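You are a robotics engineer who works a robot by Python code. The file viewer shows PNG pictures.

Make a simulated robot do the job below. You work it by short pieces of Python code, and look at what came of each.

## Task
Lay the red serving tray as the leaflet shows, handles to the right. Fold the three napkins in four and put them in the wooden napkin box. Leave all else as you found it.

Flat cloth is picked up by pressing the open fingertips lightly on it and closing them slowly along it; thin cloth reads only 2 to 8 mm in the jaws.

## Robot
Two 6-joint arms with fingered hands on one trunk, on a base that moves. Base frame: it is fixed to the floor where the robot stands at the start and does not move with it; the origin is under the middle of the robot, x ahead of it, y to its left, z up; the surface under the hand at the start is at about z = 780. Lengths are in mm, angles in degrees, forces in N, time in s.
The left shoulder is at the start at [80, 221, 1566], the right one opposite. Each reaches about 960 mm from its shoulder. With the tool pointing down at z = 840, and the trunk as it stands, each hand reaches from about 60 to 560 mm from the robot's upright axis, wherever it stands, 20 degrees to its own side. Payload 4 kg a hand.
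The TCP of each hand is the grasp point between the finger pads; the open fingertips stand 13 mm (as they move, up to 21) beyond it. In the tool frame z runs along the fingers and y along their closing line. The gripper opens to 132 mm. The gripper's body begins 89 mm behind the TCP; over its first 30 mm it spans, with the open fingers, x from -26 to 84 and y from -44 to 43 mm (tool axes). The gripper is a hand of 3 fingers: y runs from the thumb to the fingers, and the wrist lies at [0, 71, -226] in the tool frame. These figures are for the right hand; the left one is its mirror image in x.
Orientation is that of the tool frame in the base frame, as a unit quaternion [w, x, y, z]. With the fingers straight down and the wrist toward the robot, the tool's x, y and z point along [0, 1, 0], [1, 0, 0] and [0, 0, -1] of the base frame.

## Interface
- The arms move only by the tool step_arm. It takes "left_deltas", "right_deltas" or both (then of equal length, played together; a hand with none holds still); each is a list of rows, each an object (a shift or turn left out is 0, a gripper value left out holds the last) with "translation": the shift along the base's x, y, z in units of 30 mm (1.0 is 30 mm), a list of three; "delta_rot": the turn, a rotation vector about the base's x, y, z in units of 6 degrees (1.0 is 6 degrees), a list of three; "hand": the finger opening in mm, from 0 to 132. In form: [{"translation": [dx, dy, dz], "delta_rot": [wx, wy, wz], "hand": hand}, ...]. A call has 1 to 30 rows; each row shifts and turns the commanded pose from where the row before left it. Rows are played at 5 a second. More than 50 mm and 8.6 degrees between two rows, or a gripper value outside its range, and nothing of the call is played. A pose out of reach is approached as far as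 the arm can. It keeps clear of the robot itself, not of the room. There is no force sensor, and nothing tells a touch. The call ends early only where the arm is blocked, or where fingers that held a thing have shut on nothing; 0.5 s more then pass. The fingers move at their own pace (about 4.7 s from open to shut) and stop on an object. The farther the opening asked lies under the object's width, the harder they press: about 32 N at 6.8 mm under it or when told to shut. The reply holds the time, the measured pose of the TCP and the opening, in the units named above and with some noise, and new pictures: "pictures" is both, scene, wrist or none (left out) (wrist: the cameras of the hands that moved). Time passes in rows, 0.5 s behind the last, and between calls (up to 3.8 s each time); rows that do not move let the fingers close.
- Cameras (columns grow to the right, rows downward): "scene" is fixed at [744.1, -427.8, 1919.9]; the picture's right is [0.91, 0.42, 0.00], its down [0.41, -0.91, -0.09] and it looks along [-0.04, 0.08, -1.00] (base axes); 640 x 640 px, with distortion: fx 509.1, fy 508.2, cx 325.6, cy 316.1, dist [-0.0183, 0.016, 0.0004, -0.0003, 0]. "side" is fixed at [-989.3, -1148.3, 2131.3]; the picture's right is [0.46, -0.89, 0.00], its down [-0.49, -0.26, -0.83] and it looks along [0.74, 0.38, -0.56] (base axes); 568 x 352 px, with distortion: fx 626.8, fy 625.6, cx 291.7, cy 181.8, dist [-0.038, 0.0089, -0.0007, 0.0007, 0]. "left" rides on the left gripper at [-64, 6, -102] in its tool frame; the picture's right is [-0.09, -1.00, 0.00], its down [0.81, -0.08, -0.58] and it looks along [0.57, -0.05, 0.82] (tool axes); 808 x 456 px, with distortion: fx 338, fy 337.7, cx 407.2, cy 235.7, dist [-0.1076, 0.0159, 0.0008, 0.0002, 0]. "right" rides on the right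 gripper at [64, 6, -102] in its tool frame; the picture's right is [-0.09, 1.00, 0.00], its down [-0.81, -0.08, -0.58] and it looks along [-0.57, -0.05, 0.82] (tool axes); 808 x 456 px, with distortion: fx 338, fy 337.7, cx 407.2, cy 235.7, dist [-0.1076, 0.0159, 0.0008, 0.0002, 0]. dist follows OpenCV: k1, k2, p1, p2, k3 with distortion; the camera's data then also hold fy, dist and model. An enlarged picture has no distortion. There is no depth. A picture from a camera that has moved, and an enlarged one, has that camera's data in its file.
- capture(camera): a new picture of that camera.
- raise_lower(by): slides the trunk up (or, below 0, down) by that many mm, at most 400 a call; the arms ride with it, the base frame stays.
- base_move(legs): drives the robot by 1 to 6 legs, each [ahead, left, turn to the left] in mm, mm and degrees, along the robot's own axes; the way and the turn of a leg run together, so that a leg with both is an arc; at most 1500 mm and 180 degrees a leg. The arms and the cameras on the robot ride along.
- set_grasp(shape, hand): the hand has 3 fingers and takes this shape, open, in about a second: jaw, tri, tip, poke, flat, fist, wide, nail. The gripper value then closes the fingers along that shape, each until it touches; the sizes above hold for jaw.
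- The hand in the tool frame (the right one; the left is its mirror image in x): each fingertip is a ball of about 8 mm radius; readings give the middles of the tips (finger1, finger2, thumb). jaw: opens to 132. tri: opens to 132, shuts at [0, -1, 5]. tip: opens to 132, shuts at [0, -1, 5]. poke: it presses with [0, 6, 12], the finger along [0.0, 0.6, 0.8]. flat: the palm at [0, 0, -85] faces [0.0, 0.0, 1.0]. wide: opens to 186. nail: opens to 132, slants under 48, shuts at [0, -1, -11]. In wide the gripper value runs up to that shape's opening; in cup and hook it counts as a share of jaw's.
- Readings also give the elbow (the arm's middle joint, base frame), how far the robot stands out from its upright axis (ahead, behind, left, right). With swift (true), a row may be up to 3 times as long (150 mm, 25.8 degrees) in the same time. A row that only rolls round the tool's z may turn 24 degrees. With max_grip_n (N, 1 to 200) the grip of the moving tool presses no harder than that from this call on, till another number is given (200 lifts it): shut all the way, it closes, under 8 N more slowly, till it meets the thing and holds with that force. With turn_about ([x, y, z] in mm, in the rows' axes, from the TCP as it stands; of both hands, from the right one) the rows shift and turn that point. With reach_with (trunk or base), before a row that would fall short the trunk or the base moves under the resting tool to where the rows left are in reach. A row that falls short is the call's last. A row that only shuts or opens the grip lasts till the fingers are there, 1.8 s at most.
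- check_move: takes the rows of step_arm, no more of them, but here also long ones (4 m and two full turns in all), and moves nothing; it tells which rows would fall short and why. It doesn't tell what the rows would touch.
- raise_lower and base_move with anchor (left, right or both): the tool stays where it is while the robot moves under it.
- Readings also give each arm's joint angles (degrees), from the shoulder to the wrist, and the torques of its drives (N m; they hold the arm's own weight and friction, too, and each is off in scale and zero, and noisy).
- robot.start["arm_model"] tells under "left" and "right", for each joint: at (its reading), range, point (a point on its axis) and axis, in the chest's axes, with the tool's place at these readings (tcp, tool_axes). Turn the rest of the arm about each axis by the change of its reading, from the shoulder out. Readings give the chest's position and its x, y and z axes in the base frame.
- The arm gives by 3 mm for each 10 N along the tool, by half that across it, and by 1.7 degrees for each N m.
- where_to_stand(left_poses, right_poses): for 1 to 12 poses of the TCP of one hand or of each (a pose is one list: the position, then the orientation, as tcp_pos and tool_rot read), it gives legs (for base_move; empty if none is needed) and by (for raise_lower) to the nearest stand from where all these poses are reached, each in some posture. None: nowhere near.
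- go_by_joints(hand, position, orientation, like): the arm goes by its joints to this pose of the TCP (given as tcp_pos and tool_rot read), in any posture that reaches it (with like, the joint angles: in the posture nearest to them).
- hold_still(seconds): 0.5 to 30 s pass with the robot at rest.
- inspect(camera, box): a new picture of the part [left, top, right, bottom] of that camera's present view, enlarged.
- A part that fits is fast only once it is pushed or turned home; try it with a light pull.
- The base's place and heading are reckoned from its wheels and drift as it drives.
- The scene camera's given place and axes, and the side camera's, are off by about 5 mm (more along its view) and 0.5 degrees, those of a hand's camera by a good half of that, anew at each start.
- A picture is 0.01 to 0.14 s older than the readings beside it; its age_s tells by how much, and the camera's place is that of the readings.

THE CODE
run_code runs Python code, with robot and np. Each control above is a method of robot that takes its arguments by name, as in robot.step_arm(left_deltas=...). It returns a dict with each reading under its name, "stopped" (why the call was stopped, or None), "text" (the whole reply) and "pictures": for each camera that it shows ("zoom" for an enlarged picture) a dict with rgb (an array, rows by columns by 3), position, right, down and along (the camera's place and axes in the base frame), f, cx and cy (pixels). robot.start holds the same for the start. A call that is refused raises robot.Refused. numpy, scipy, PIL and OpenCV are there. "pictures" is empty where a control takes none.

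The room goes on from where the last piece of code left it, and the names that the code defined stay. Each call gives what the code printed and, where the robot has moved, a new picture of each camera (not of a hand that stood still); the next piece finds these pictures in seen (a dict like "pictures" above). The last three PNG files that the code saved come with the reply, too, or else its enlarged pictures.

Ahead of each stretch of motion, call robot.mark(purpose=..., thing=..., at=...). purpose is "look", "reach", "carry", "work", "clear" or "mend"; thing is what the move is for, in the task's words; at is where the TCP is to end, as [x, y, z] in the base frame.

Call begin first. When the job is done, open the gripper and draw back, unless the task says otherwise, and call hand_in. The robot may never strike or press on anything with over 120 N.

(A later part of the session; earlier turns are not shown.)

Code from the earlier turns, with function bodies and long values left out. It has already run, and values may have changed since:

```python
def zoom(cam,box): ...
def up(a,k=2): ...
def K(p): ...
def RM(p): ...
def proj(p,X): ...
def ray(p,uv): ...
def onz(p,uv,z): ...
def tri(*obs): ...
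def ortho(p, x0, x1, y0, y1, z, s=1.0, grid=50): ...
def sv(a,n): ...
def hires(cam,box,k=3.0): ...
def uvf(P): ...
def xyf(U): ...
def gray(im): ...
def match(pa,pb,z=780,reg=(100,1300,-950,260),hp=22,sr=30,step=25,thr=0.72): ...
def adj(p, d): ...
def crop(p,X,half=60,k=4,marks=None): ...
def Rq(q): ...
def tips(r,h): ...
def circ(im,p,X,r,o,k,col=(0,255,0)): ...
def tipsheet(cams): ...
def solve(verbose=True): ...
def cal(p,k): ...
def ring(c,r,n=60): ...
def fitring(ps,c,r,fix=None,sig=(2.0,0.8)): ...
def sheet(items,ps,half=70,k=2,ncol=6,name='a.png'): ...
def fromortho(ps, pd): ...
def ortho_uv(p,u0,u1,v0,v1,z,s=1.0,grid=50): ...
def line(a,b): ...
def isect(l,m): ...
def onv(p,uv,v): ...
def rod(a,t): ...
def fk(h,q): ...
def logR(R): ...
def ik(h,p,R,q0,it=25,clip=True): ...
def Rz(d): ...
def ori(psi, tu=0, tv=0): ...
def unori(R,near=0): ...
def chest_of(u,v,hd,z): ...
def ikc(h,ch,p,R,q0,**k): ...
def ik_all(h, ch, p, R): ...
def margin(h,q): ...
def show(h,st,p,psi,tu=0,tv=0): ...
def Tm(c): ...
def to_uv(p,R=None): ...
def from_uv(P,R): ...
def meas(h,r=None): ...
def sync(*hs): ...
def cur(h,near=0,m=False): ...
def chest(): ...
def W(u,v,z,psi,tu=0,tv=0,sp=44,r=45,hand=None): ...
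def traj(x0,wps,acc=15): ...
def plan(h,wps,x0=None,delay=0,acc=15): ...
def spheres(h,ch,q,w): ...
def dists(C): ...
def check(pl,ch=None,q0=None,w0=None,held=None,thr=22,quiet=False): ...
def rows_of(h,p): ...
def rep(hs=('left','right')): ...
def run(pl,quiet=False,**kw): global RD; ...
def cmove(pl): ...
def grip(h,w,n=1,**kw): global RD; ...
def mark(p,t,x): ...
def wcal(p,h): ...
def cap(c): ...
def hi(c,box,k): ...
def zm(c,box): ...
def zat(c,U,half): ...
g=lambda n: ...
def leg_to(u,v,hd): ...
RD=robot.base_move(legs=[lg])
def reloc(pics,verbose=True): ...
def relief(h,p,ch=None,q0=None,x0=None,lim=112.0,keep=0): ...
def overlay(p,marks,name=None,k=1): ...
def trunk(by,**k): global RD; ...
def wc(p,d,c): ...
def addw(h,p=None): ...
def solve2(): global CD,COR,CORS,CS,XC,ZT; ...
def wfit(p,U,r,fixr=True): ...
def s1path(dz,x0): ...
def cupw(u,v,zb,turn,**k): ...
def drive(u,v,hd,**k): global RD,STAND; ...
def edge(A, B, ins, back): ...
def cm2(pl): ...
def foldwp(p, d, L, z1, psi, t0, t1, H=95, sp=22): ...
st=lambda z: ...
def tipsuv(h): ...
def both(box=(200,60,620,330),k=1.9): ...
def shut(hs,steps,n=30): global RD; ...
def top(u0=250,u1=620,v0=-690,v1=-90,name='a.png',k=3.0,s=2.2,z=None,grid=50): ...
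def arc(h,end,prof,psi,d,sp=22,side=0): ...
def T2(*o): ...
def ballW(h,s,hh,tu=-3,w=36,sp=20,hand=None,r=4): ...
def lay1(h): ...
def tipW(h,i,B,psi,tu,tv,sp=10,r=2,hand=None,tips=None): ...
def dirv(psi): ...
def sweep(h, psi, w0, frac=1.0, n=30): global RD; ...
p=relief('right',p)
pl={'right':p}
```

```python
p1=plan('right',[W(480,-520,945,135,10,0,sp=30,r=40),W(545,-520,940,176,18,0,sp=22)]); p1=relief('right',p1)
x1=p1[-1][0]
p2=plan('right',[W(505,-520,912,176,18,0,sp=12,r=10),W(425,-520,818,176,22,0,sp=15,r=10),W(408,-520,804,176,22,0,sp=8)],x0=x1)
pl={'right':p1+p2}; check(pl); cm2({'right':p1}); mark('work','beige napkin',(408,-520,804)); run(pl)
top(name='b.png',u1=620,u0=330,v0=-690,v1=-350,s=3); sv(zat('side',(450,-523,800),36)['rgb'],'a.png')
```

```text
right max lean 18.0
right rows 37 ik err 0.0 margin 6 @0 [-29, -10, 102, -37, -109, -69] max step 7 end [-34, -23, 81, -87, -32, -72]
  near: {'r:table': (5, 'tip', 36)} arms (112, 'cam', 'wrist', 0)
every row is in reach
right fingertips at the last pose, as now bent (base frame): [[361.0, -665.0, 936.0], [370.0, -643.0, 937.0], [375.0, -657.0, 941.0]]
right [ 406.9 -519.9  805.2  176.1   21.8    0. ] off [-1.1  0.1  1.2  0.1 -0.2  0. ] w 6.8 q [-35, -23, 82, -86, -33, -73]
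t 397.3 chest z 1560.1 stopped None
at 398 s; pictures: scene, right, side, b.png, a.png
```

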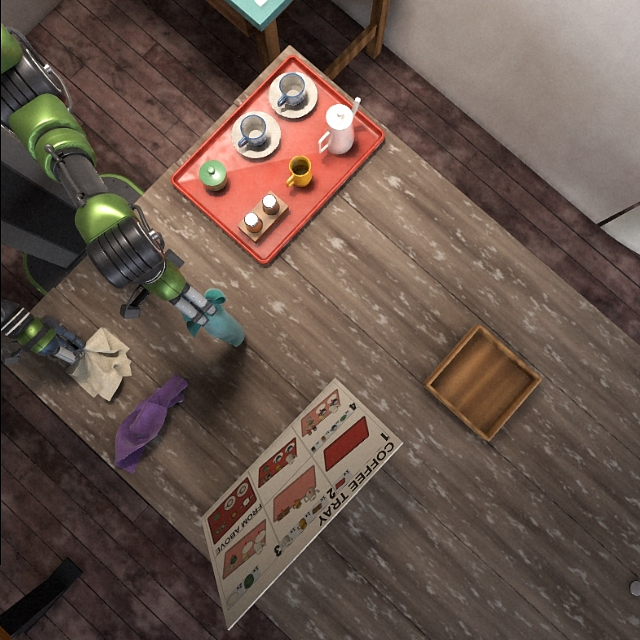

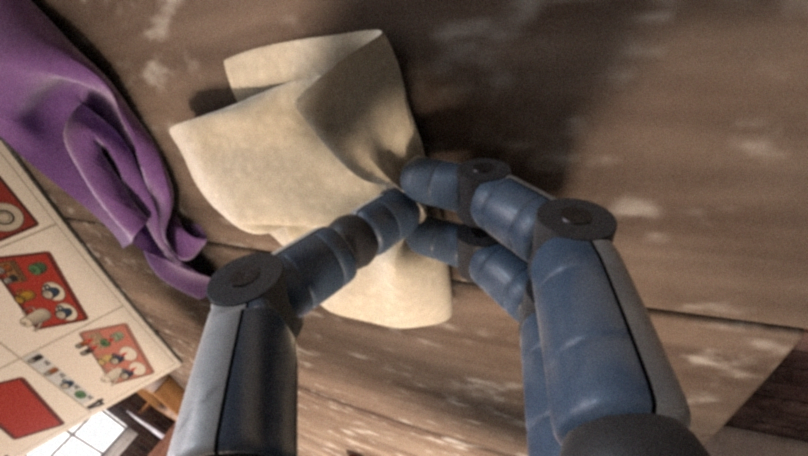

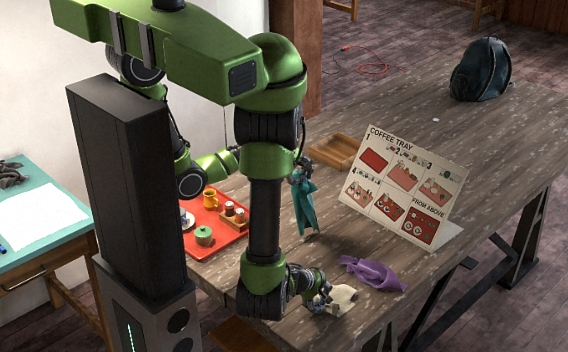

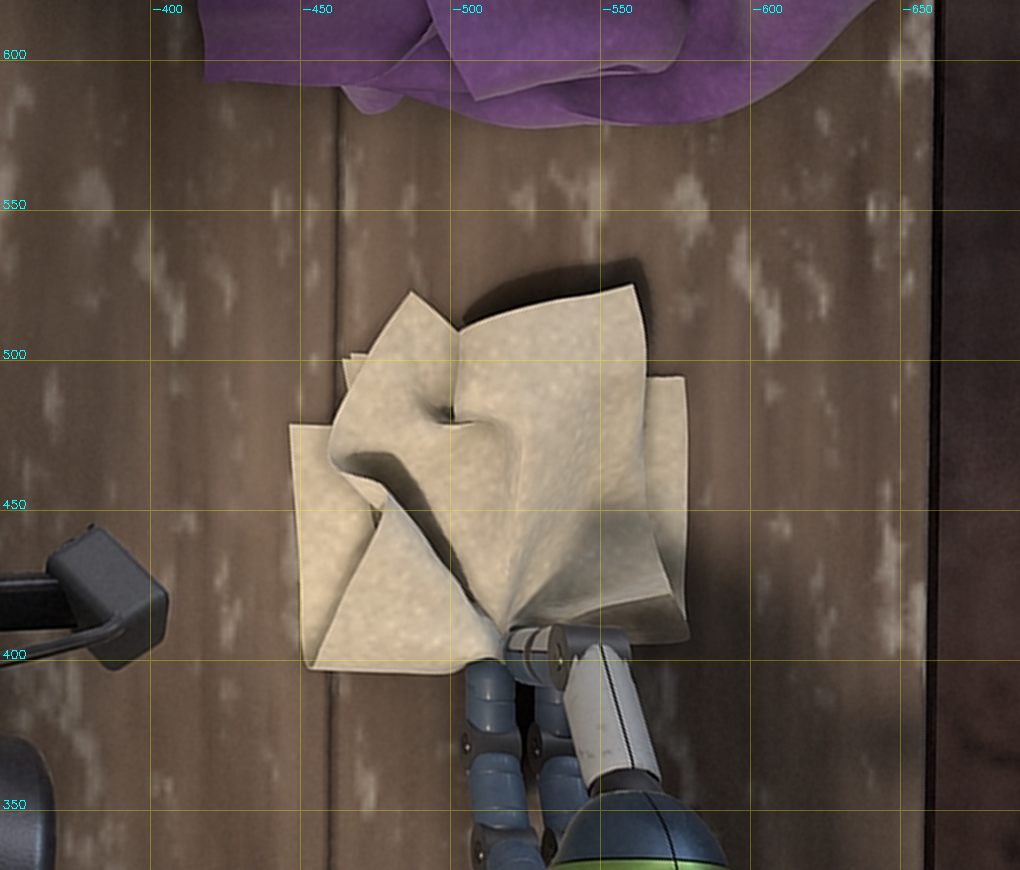

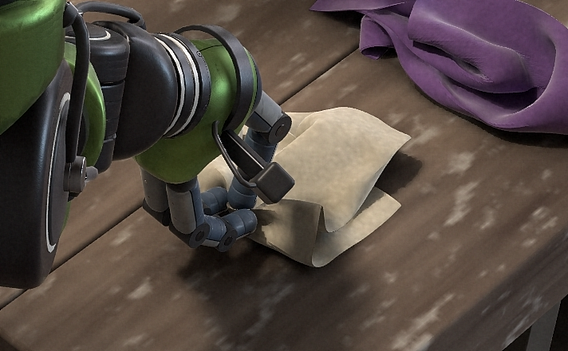

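```python
for lean in (4,6,8,10):
    pl={'left':plan('left',[W(600,-200,1030,-90,10,0,sp=150,r=200),W(570,-300,1003,-180,0,-lean,sp=150,r=200),W(570,-344,1003,-180,0,-lean,sp=20)]),
        'right':plan('right',[W(570,-472,1003,180,0,lean,sp=150,r=200),W(570,-428,1003,180,0,lean,sp=20)])}
    print(lean,{h:len(pl[h]) for h in pl})
    n=max(len(v) for v in pl.values())
    if n>30: pl={h:v[1::2]+[v[-1]] for h,v in pl.items()}
    check(pl)
    try: cm2(pl)
    except Exception as e: print('ERR',str(e)[:300])
for z in (1150,1220,1300,1380):
    st=(226,13,0,z)
    print(z,'pinch',show('left',st,(760,55,793),-180,0,-7),'|',show('right',st,(760,-29,793),180,0,7))
    print(z,'over ',show('left',st,(1172,55,955),-180,38,-7),'|',show('right',st,(1172,-29,955),180,38,7))
    print(z,'touch',show('left',st,(1178,55,910),-180,38,-7),'|',show('right',st,(1178,-29,910),180,38,7))
    print(z,'end  ',show('left',st,(1080,55,815),-180,18,-7),'|',show('right',st,(1080,-29,815),180,18,7))
```

```text
4 {'left': 20, 'right': 12}
left rows 20 ik err 17.7 margin 0 @2 [-13, 9, 98, -6, -115, 0] max step 18 end [-24, 5, 98, -13, -65, -154]
right rows 12 ik err 0.0 margin 16 @9 [-21, 3, 100, -12, -64, -156] max step 22 end [-23, 4, 98, -13, -65, -154]
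  near: {'r:table': (10, 'tip', 0)} arms (-28, 'wrist', 'wrist', 19)
left hand would fall short: row 4, 5, 6, 7 (row 4: joint 5 at its end (1 is at the shoulder); short by 6.0 mm and 10.0 degrees; another posture of the arm reaches the last pose; with reach_with the robot looks for a place from which the rows are in reach)
left fingertips at the last pose, as now bent (base frame): [[442.0, -482.0, 1000.0], [437.0, -505.0, 1002.0], [450.0, -496.0, 1004.0]]
right fingertips at the last pose, as now bent (base frame): [[411.0, -584.0, 1000.0], [419.0, -562.0, 1003.0], [425.0, -576.0, 1004.0]]
6 {'left': 20, 'right': 12}
left rows 20 ik err 17.7 margin 0 @2 [-13, 9, 98, -6, -115, 0] max step 18 end [-23, 4, 98, -11, -64, -154]
right rows 12 ik err 0.0 margin 16 @8 [-19, 0, 101, -10, -60, -156] max step 23 end [-22, 4, 99, -11, -64, -154]
  near: {'r:table': (10, 'tip', 0)} arms (-13, 'wrist', 'wrist', 19)
left hand would fall short: row 4, 5, 6, 7 (row 4: joint 5 at its end (1 is at the shoulder); short by 6.0 mm and 10.0 degrees; another posture of the arm reaches the last pose; with reach_with the robot looks for a place from which the rows are in reach)
left fingertips at the last pose, as now bent (base frame): [[442.0, -481.0, 999.0], [437.0, -505.0, 1003.0], [450.0, -496.0, 1004.0]]
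right fingertips at the last pose, as now bent (base frame): [[411.0, -584.0, 1000.0], [419.0, -562.0, 1003.0], [425.0, -576.0, 1004.0]]
8 {'left': 20, 'right': 12}
left rows 20 ik err 17.7 margin 0 @2 [-13, 9, 98, -6, -115, 0] max step 18 end [-22, 4, 99, -9, -63, -155]
right rows 12 ik err 0.0 margin 15 @8 [-18, -1, 101, -8, -59, -157] max step 23 end [-21, 4, 99, -9, -63, -154]
  near: {'r:table': (10, 'tip', 0)} arms (3, 'wrist', 'wrist', 19)
left hand would fall short: row 4, 5, 6, 7 (row 4: joint 5 at its end (1 is at the shoulder); short by 6.0 mm and 10.0 degrees; another posture of the arm reaches the last pose; with reach_with the robot looks for a place from which the rows are in reach)
left fingertips at the last pose, as now bent (base frame): [[442.0, -482.0, 999.0], [437.0, -505.0, 1003.0], [450.0, -496.0, 1004.0]]
right fingertips at the last pose, as now bent (base frame): [[411.0, -584.0, 999.0], [419.0, -562.0, 1003.0], [425.0, -576.0, 1004.0]]
10 {'left': 20, 'right': 12}
left rows 20 ik err 17.7 margin 0 @2 [-13, 9, 98, -6, -115, 0] max step 18 end [-21, 3, 99, -6, -62, -155]
right rows 12 ik err 0.0 margin 14 @8 [-17, -1, 101, -6, -58, -158] max step 24 end [-20, 3, 99, -6, -62, -155]
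  near: {'r:table': (10, 'tip', 0)} arms (18, 'wrist', 'wrist', 19)
left hand would fall short: row 4, 5, 6, 7 (row 4: joint 5 at its end (1 is at the shoulder); short by 6.0 mm and 10.0 degrees; another posture of the arm reaches the last pose; with reach_with the robot looks for a place from which the rows are in reach)
left fingertips at the last pose, as now bent (base frame): [[442.0, -482.0, 999.0], [437.0, -505.0, 1004.0], [450.0, -496.0, 1004.0]]
right fingertips at the last pose, as now bent (base frame): [[411.0, -584.0, 999.0], [419.0, -562.0, 1004.0], [425.0, -576.0, 1004.0]]
1150 pinch [-22, 17, 118, -9, -95, -160] m12 | [-21, 17, 118, -8, -95, -160] m12
1150 over  [-13, 64, 43, -19, -31, -155] m16 | [-13, 64, 44, -18, -31, -156] m16
1150 touch [-13, 64, 36, -24, -24, -150] m19 | [-13, 64, 36, -23, -24, -150] m20
1150 end   [-14, 52, 54, -9, -48, -161] m10 | [-13, 51, 55, -9, -48, -162] m10
1220 pinch [-22, 11, 113, -9, -84, -158] m14 | [-21, 11, 113, -8, -84, -158] m13
1220 over  [-13, 61, 37, -25, -22, -148] m20 | [-13, 61, 37, -24, -22, -149] m21
1220 touch [-13, 73, 5, -89, -9, -82] m-11 | [-13, 74, 3, -94, -9, -77] m-12
1220 end   [-14, 50, 45, -11, -38, -158] m13 | [-13, 50, 46, -11, -38, -159] m13
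1300 pinch [-22, 6, 104, -9, -71, -156] m16 | [-21, 6, 104, -9, -71, -156] m15
1300 over  - | -
1300 touch - | -
1300 end   [-14, 63, 6, -33, -13, -135] m-9 | [-13, 63, 5, -34, -12, -134] m-11
1380 pinch [-22, 5, 93, -10, -58, -153] m18 | [-21, 5, 93, -10, -58, -154] m18
1380 over  - | -
1380 touch - | -
1380 end   - | -
at 402 s; pictures: scene, side
```

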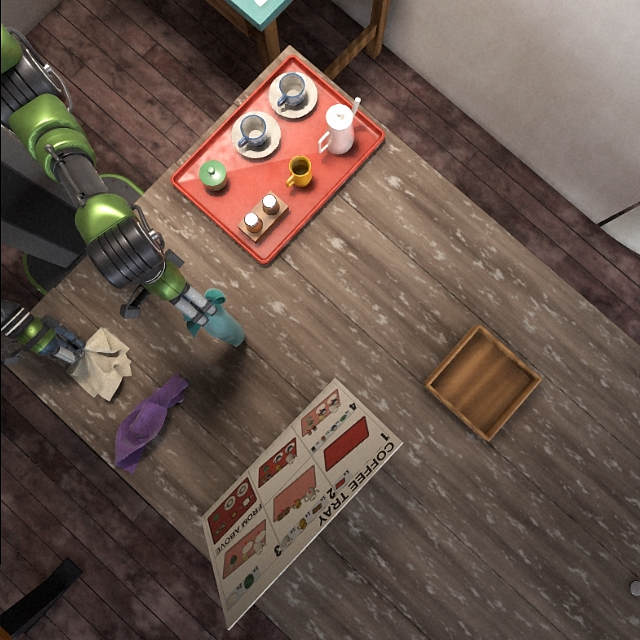

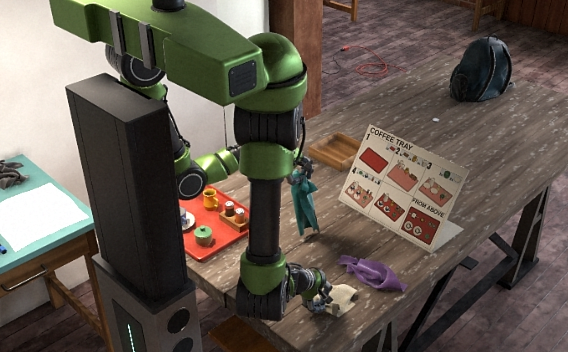

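```python
mark('mend','beige napkin',(513,-545,800))
shut(['right'],[14,26])
x=cur('right',176)
pl={'right':plan('right',[W(x[0]-8,x[1],832,172,20,0,sp=14,r=12,hand=30),W(450,-535,880,130,8,0,sp=30,r=30),W(495,-545,865,90,4,0,sp=22)])}; check(pl); cm2(pl); run(pl)
top(name='b.png',u1=620,u0=330,v0=-690,v1=-350,s=3); sv(zat('side',(470,-523,800),30)['rgb'],'a.png')
```

```text
[(25.4, [[12.2, 20.1, 4.2], [-12.2, 19.4, 5.2], [0.1, -22.1, 3.5]])] None
right [ 407.4 -519.7  805.   176.1   21.7   -0.1] off [-0.6  0.3  1.   0.1 -0.3 -0.1] w 25.4 q [-35, -23, 81, -86, -33, -73]
t 403.5 chest z 1560.1 stopped None
right rows 22 ik err 0.0 margin 23 @21 [-20, 2, 78, -38, -92, -65] max step 6 end [-20, 2, 78, -38, -92, -65]
  near: {'r:table': (6, 'tip', 0)} arms (82, 'cam', 'wrist', 21)
every row is in reach
right fingertips at the last pose, as now bent (base frame): [[309.0, -642.0, 860.0], [332.0, -649.0, 862.0], [308.0, -686.0, 862.0]]
right [ 494.3 -544.7  866.2   90.2    3.7   -0.1] off [-0.7  0.3  1.2  0.2 -0.3 -0.1] w 29.4 q [-21, 1, 79, -38, -93, -66]
t 408.4 chest z 1560.1 stopped None
at 409 s; pictures: scene, right, side, b.png, a.png
```

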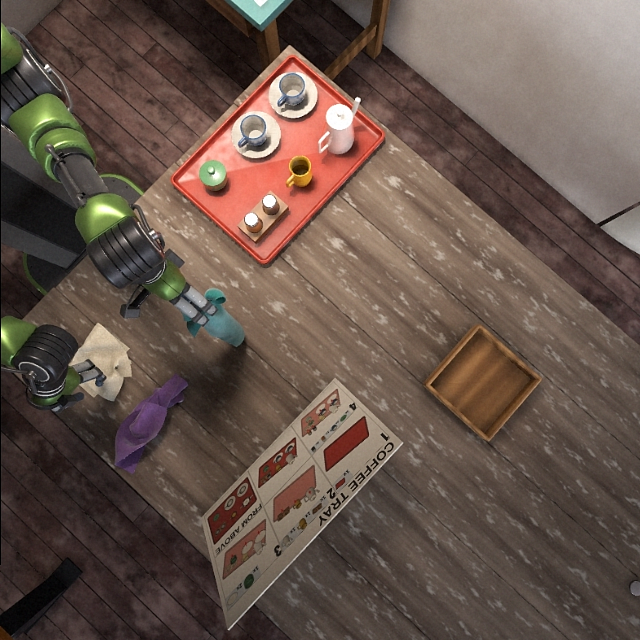

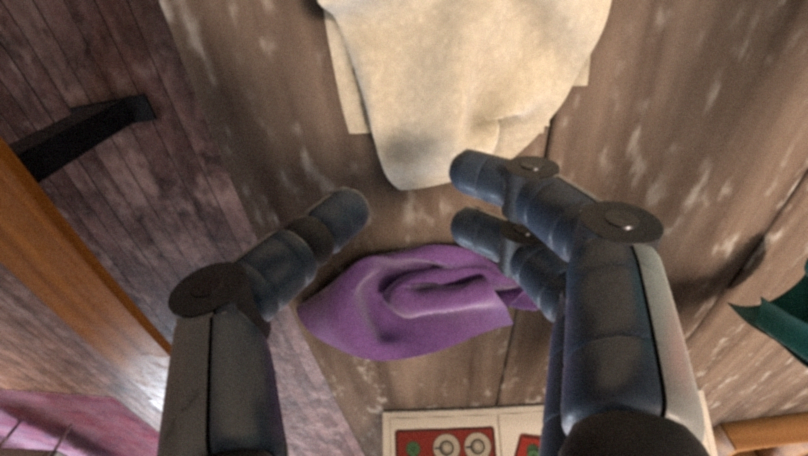

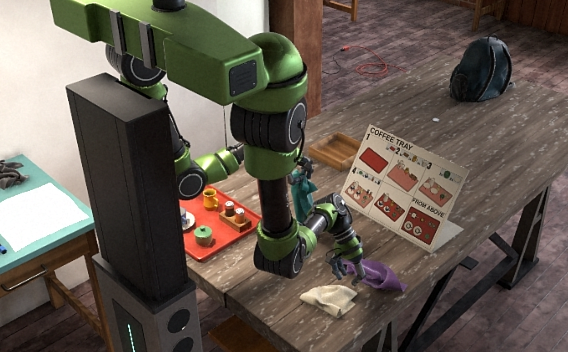

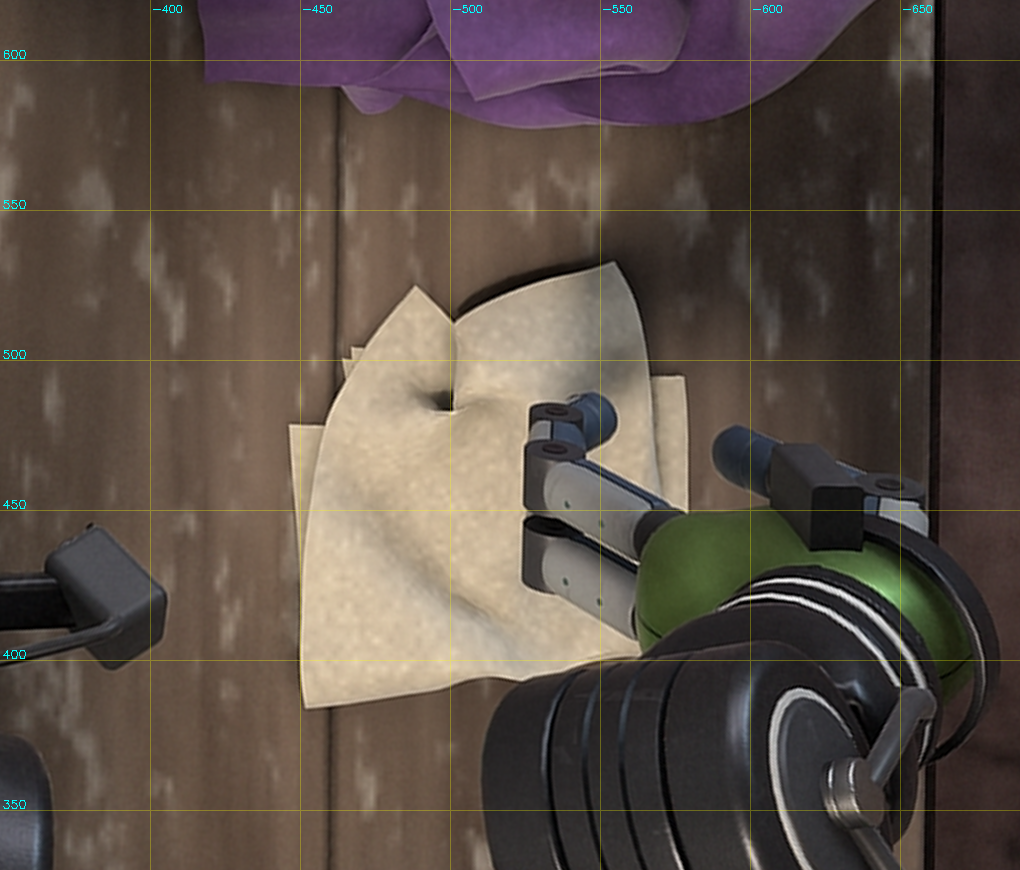

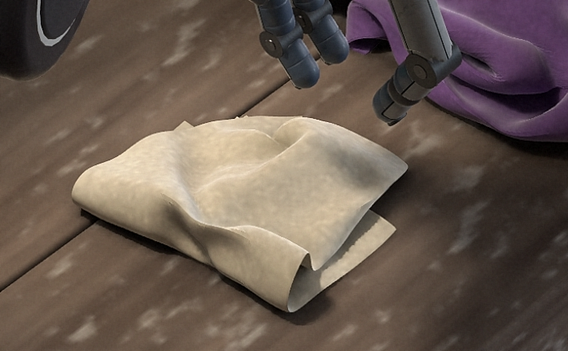

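```python
sync(); al=-33; d=dirv(al); S0=np.array([470,-186.])
def PT(s,z,t,**k): return W(*(S0+d*s),z,al,*(t*d),**k)
p=plan('left',[PT(0,1040,44,sp=26,r=6),PT(38,1003,42,sp=14,r=10),PT(125,905,30,sp=16)]); p=relief('left',p); pl={'left':p}; check(pl); cm2(pl)
mark('work','teal napkin',(*(S0+d*250),806)); run(pl)
top(name='b.png',u1=760,u0=400,v0=-450,v1=-90,s=2.6); sv(zat('side',(540,-230,830),45)['rgb'],'a.png')
```

```text
left max lean 43.8
left rows 24 ik err 0.0 margin 3 @2 [-9, 2, 107, 1, -112, 1] max step 6 end [-9, 6, 82, -4, -96, -25]
  near: {} arms (82, 'cam', 'wrist', 0)
every row is in reach
left fingertips at the last pose, as now bent (base frame): [[472.0, -424.0, 906.0], [489.0, -407.0, 906.0], [474.0, -407.0, 903.0]]
left [ 575.6 -253.9  905.2  -32.8   24.9  -16.5] off [ 0.8  0.2  0.2  0.2 -0.2 -0.1] w 7.1 q [-8, 5, 82, -4, -97, -25]
t 418.2 chest z 1560.1 stopped None
at 418 s; pictures: scene, left, side, b.png, a.png
```

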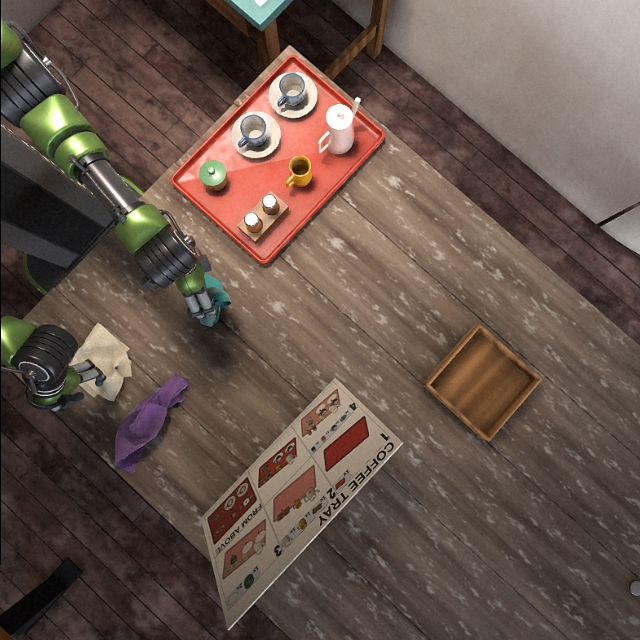

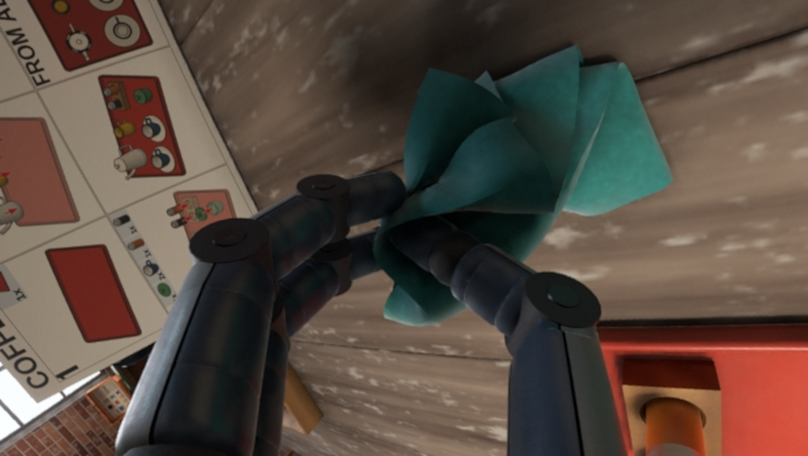

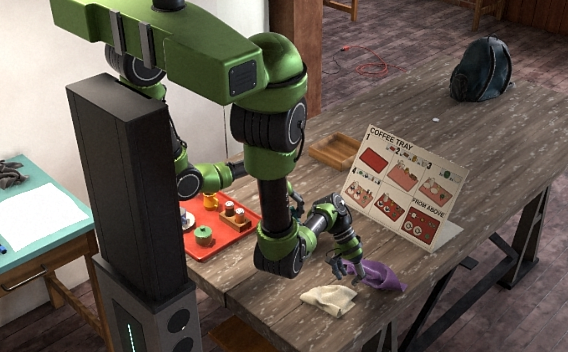

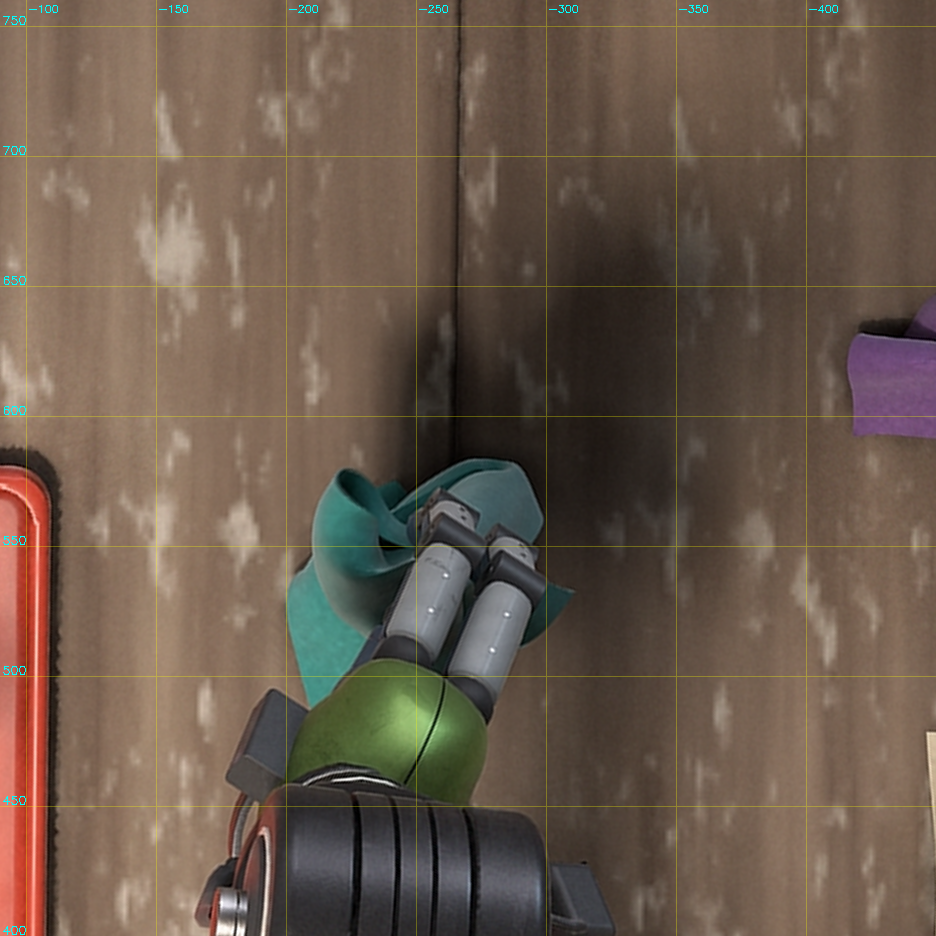

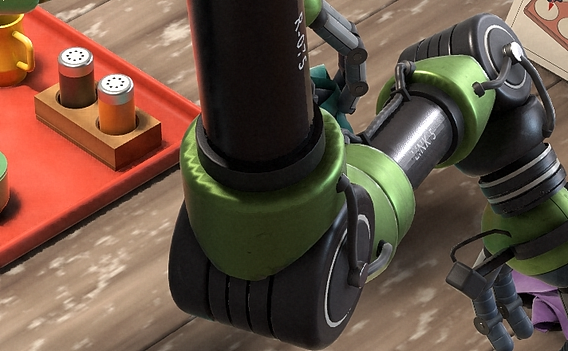

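```python
trunk(-70,anchor='both')
p=plan('left',[PT(215,826,28,sp=16,r=10),PT(250,808,28,sp=10)]); p=relief('left',p); pl={'left':p}; check(pl); cm2(pl); run(pl)
top(name='b.png',u1=760,u0=400,v0=-450,v1=-90,s=2.6); sv(zat('side',(600,-270,800),45)['rgb'],'a.png')
```

```text
left [ 575.2 -254.   905.3  -32.8   24.9  -16.5] off [0. 0. 0. 0. 0. 0.] w 7.1 q [-8, 4, 95, -4, -108, -26]
right [ 493.9 -545.3  866.4   90.2    3.7   -0. ] off [0. 0. 0. 0. 0. 0.] w 29.4 q [-20, -1, 94, -40, -102, -73]
t 420.2 chest z 1490.0 stopped None
left max lean 29.8
left rows 13 ik err 0.0 margin 8 @0 [-9, 6, 92, -4, -107, -25] max step 6 end [-15, 31, 39, -4, -82, -18]
  near: {'l:table': (9, 'tip', 12)} arms (91, 'fore', 'wrist', 12)
every row is in reach
left fingertips at the last pose, as now bent (base frame): [[552.0, -520.0, 809.0], [570.0, -503.0, 808.0], [554.0, -503.0, 806.0]]
left [ 678.8 -322.4  807.9  -33.    23.6  -15.4] off [-0.9 -0.2 -0.1  0.   0.1 -0.1] w 7.1 q [-15, 30, 42, -4, -83, -18]
t 423.4 chest z 1490.1 stopped None
at 423 s; pictures: scene, left, side, b.png, a.png
```

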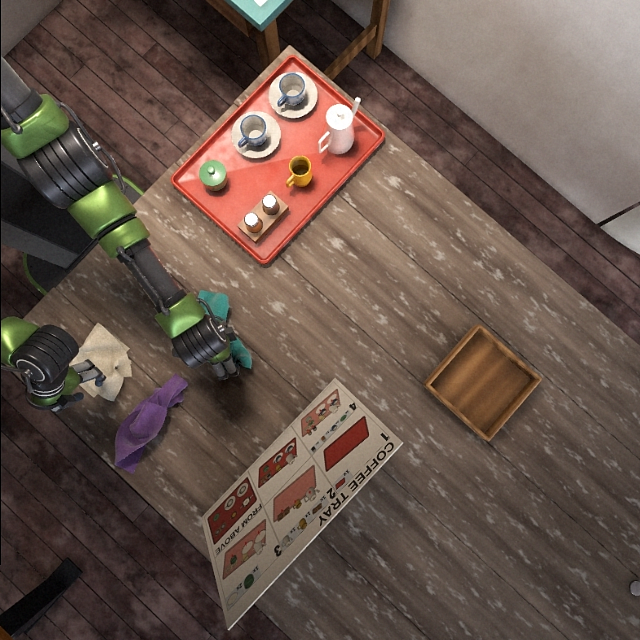

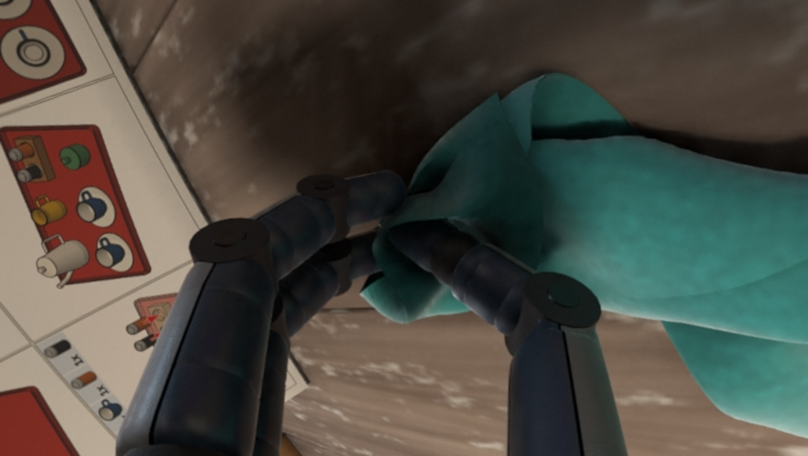

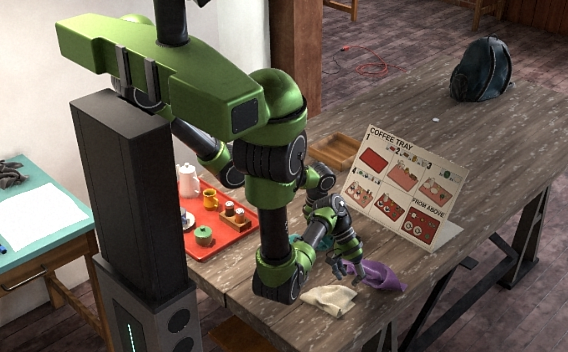

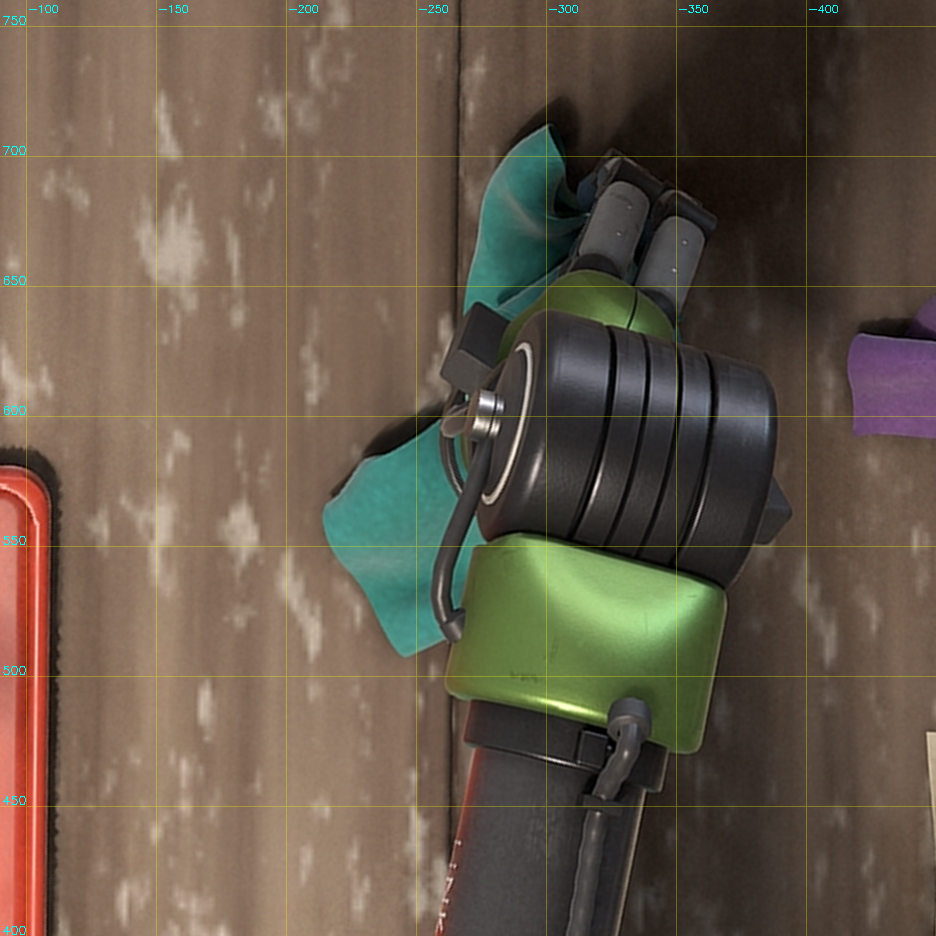

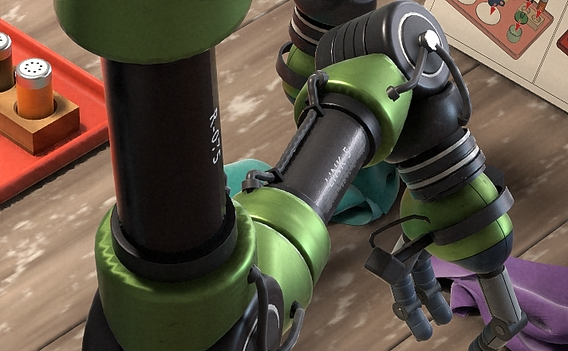

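```python
mark('clear','teal napkin',(665,-313,860))
shut(['left'],[14,26]); x=cur('left',-33)
pl={'left':plan('left',[W(x[0]-12,x[1]+8,850,-35,20,-13,sp=18,r=20,hand=40),W(520,-370,900,-110,4,-10,sp=44,r=50),W(408,-455,868,-180,0,-9,sp=30,r=15),W(408,-469,858,-180,0,-8.5,sp=10)]),
    'right':plan('right',[W(430,-575,870,170,0,9,sp=25,r=15,hand=40),W(421,-553,858,178,0,8.5,sp=10)],delay=6)}
check(pl); cm2(pl); print(len(pl['left']),len(pl['right']))
```

```text
[(24.8, [[-12.5, 20.5, 5.5], [11.7, 21.9, 5.4], [-0.2, -21.8, 3.9]])] None
left [ 679.3 -321.9  807.7  -33.    23.6  -15.4] off [-0.4  0.2 -0.3  0.   0.1 -0.1] w 24.8 q [-15, 30, 42, -4, -83, -18]
t 424.8 chest z 1490.1 stopped None
left rows 28 ik err 0.0 margin 13 @7 [-24, 17, 74, -24, -102, -48] max step 7 end [-52, -5, 96, -30, -62, -118]
right rows 30 ik err 0.0 margin 2 @29 [-5, -23, 111, 2, -48, -170] max step 8 end [-5, -23, 111, 2, -48, -170]
  near: {'l:table': (11, 'tip', 0)} arms (-21, 'wrist', 'wrist', 14)
every row is in reach
left fingertips at the last pose, as now bent (base frame): [[237.0, -550.0, 851.0], [230.0, -573.0, 854.0], [275.0, -574.0, 854.0]]
right fingertips at the last pose, as now bent (base frame): [[216.0, -653.0, 851.0], [224.0, -631.0, 854.0], [265.0, -658.0, 853.0]]
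28 30
at 425 s; pictures: scene, left, side
```

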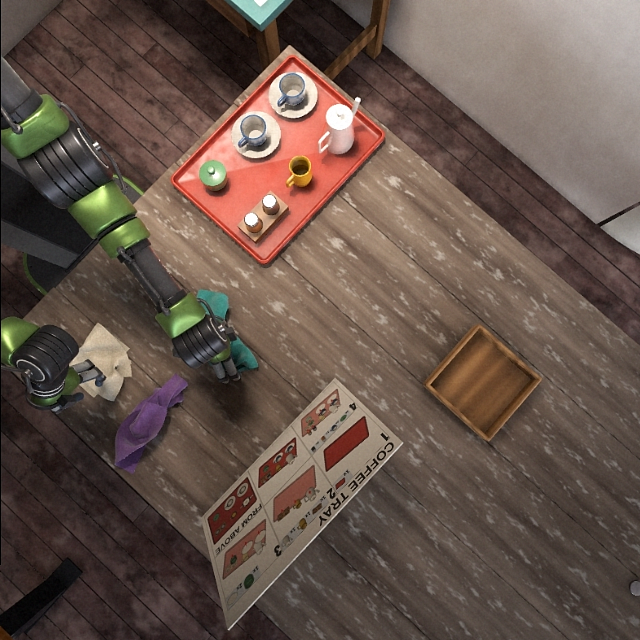

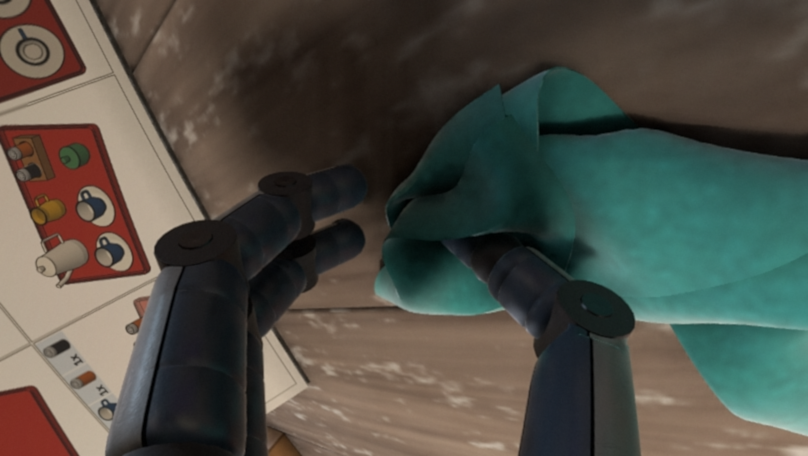

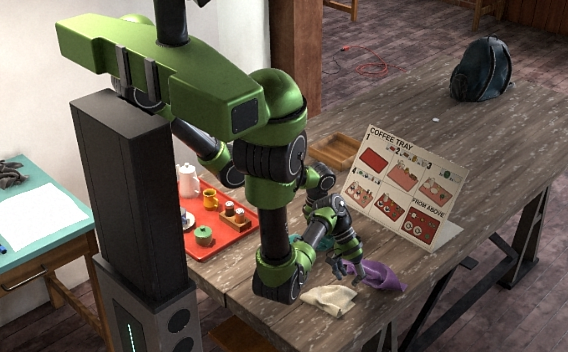

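```python
pl={'left':plan('left',[W(x[0]-13,x[1]+8.5,818,-33,22,-14,sp=6,r=6,hand=44),W(x[0]-24,x[1]+16,862,-35,18,-13,sp=16,r=20,hand=44),W(520,-345,905,-115,4,-10,sp=44,r=50),W(408,-450,870,-180,0,-9,sp=30,r=15,hand=40),W(408,-469,858,-180,0,-8.5,sp=10)]),
    'right':plan('right',[W(430,-575,870,168,0,9,sp=30,r=15,hand=40),W(421,-553,858,175,0,8.5,sp=10)])}
check(pl); print(len(pl['left']),len(pl['right']))
mark('reach','beige napkin',(408,-469,795)); run(pl)
top(name='b.png',u1=760,u0=330,v0=-640,v1=-170,s=2.2); both((150,0,700,310)); sv(zat('side',(430,-510,810),36)['rgb'],'c.png')
```

```text
left rows 32 ik err 0.0 margin 11 @9 [-20, 19, 72, -19, -104, -42] max step 7 end [-52, -5, 96, -30, -62, -118]
right rows 20 ik err 0.0 margin 7 @19 [-6, -23, 111, -1, -48, -165] max step 9 end [-6, -23, 111, -1, -48, -165]
  near: {'l:table': (6, 'tip', 0)} arms (1, 'wrist', 'wrist', 31)
32 20
left [ 407.5 -469.8  857.9 -179.9   -0.3   -8.7] off [-0.5 -0.8 -0.1  0.1 -0.3 -0.2] w 41.2 q [-52, -6, 97, -29, -62, -118]
right [ 421.3 -552.9  858.1  174.9   -0.2    8.6] off [ 0.3  0.1  0.1 -0.1 -0.2  0.1] w 39.1 q [-7, -23, 112, -2, -48, -164]
t 432.6 chest z 1490.1 stopped None
at 433 s; pictures: scene, right, left, side, b.png, a.png, c.png
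```

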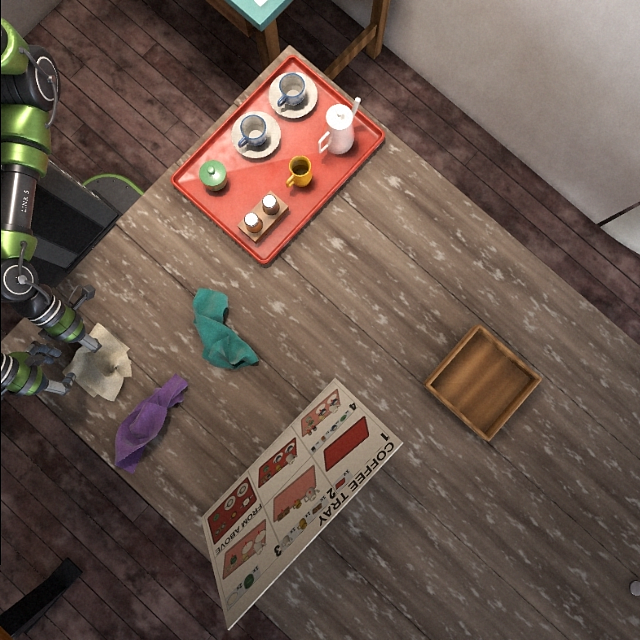

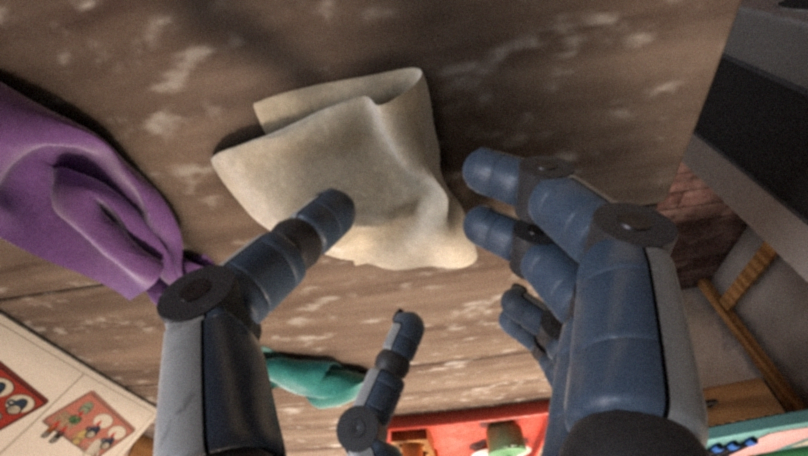

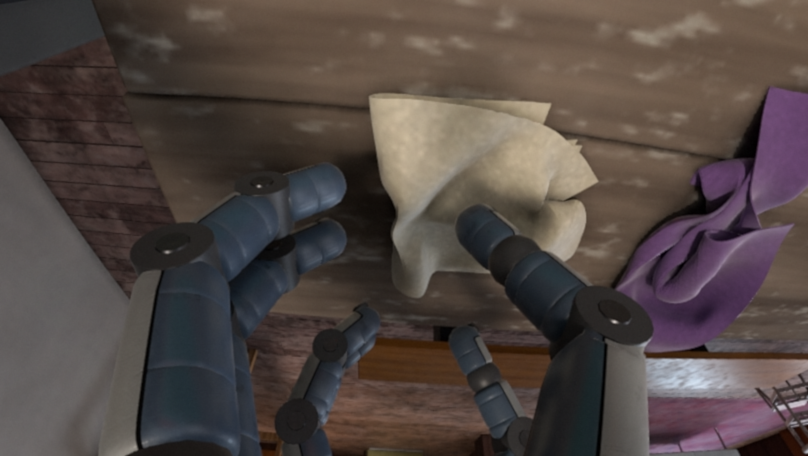

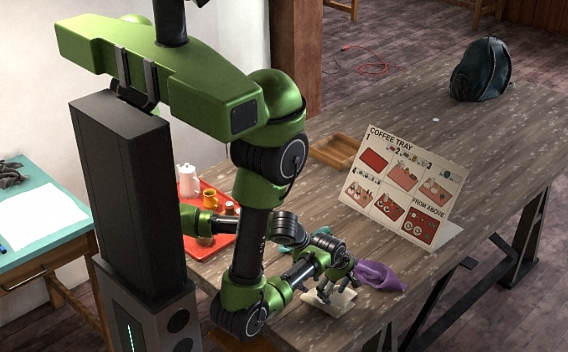

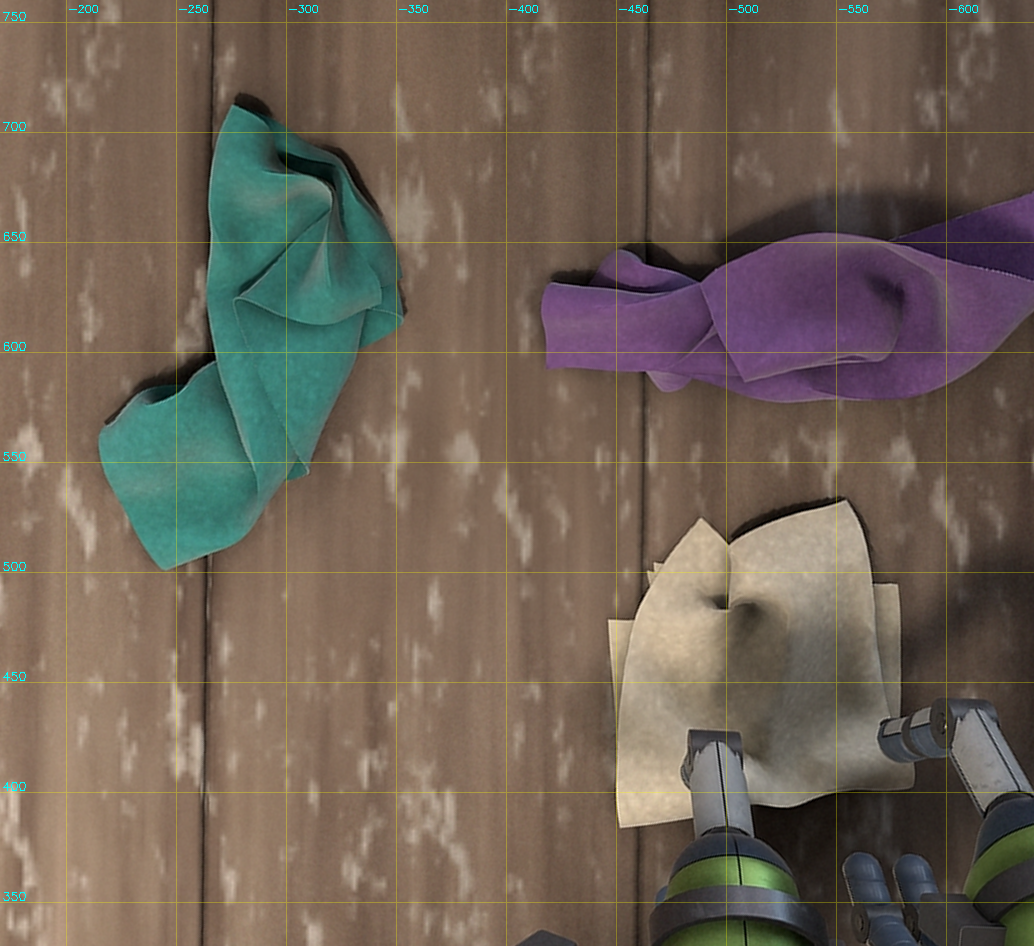

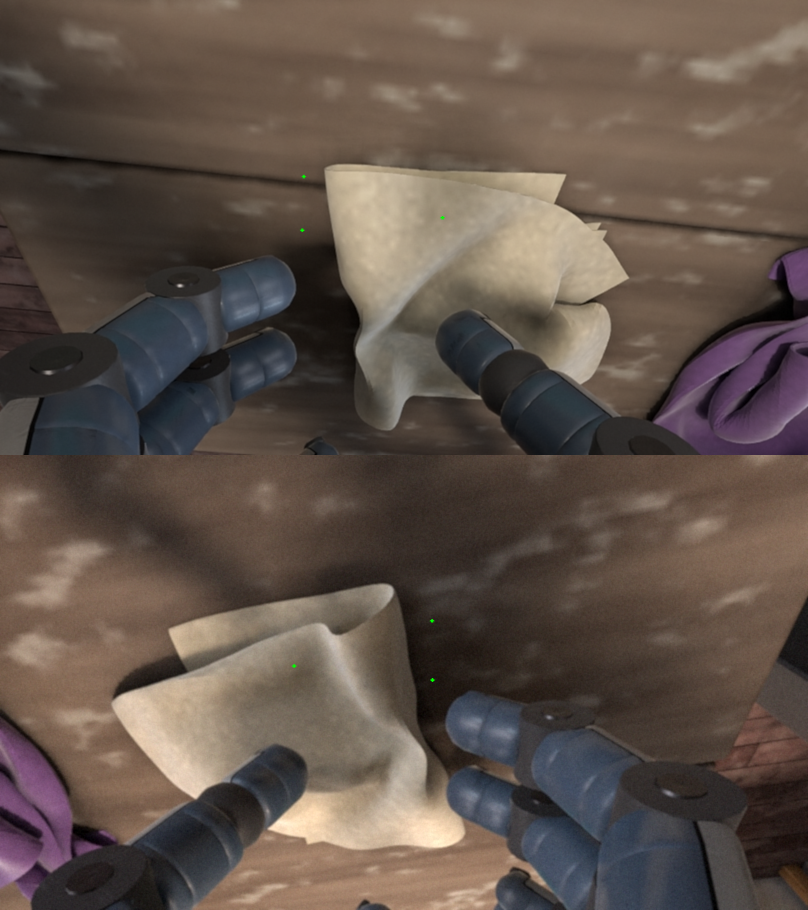

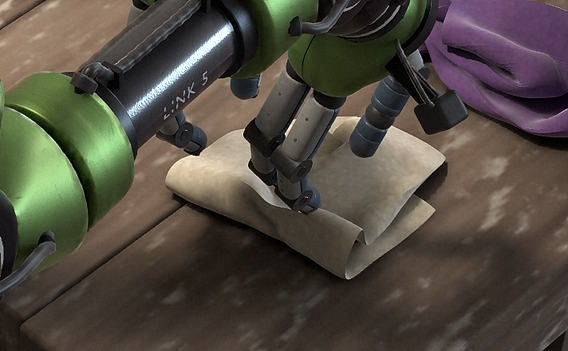

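```python
pL=zm('left',(330,60,630,230)); pR=zm('right',(200,40,500,210)); pS=zat('scene',(455,-510,795),45); pD=zat('side',(420,-510,800),24)
sv(np.vstack([pL['rgb'],pR['rgb']]),'a.png'); sv(pS['rgb'],'b.png'); sv(pD['rgb'],'c.png'); print(uvf(pL['position']),uvf(pR['position']))
```

```text
[ 404.  -390.5  948.8] [ 406.9 -630.5  952.5]
at 433 s; pictures: a.png, b.png, c.png
```

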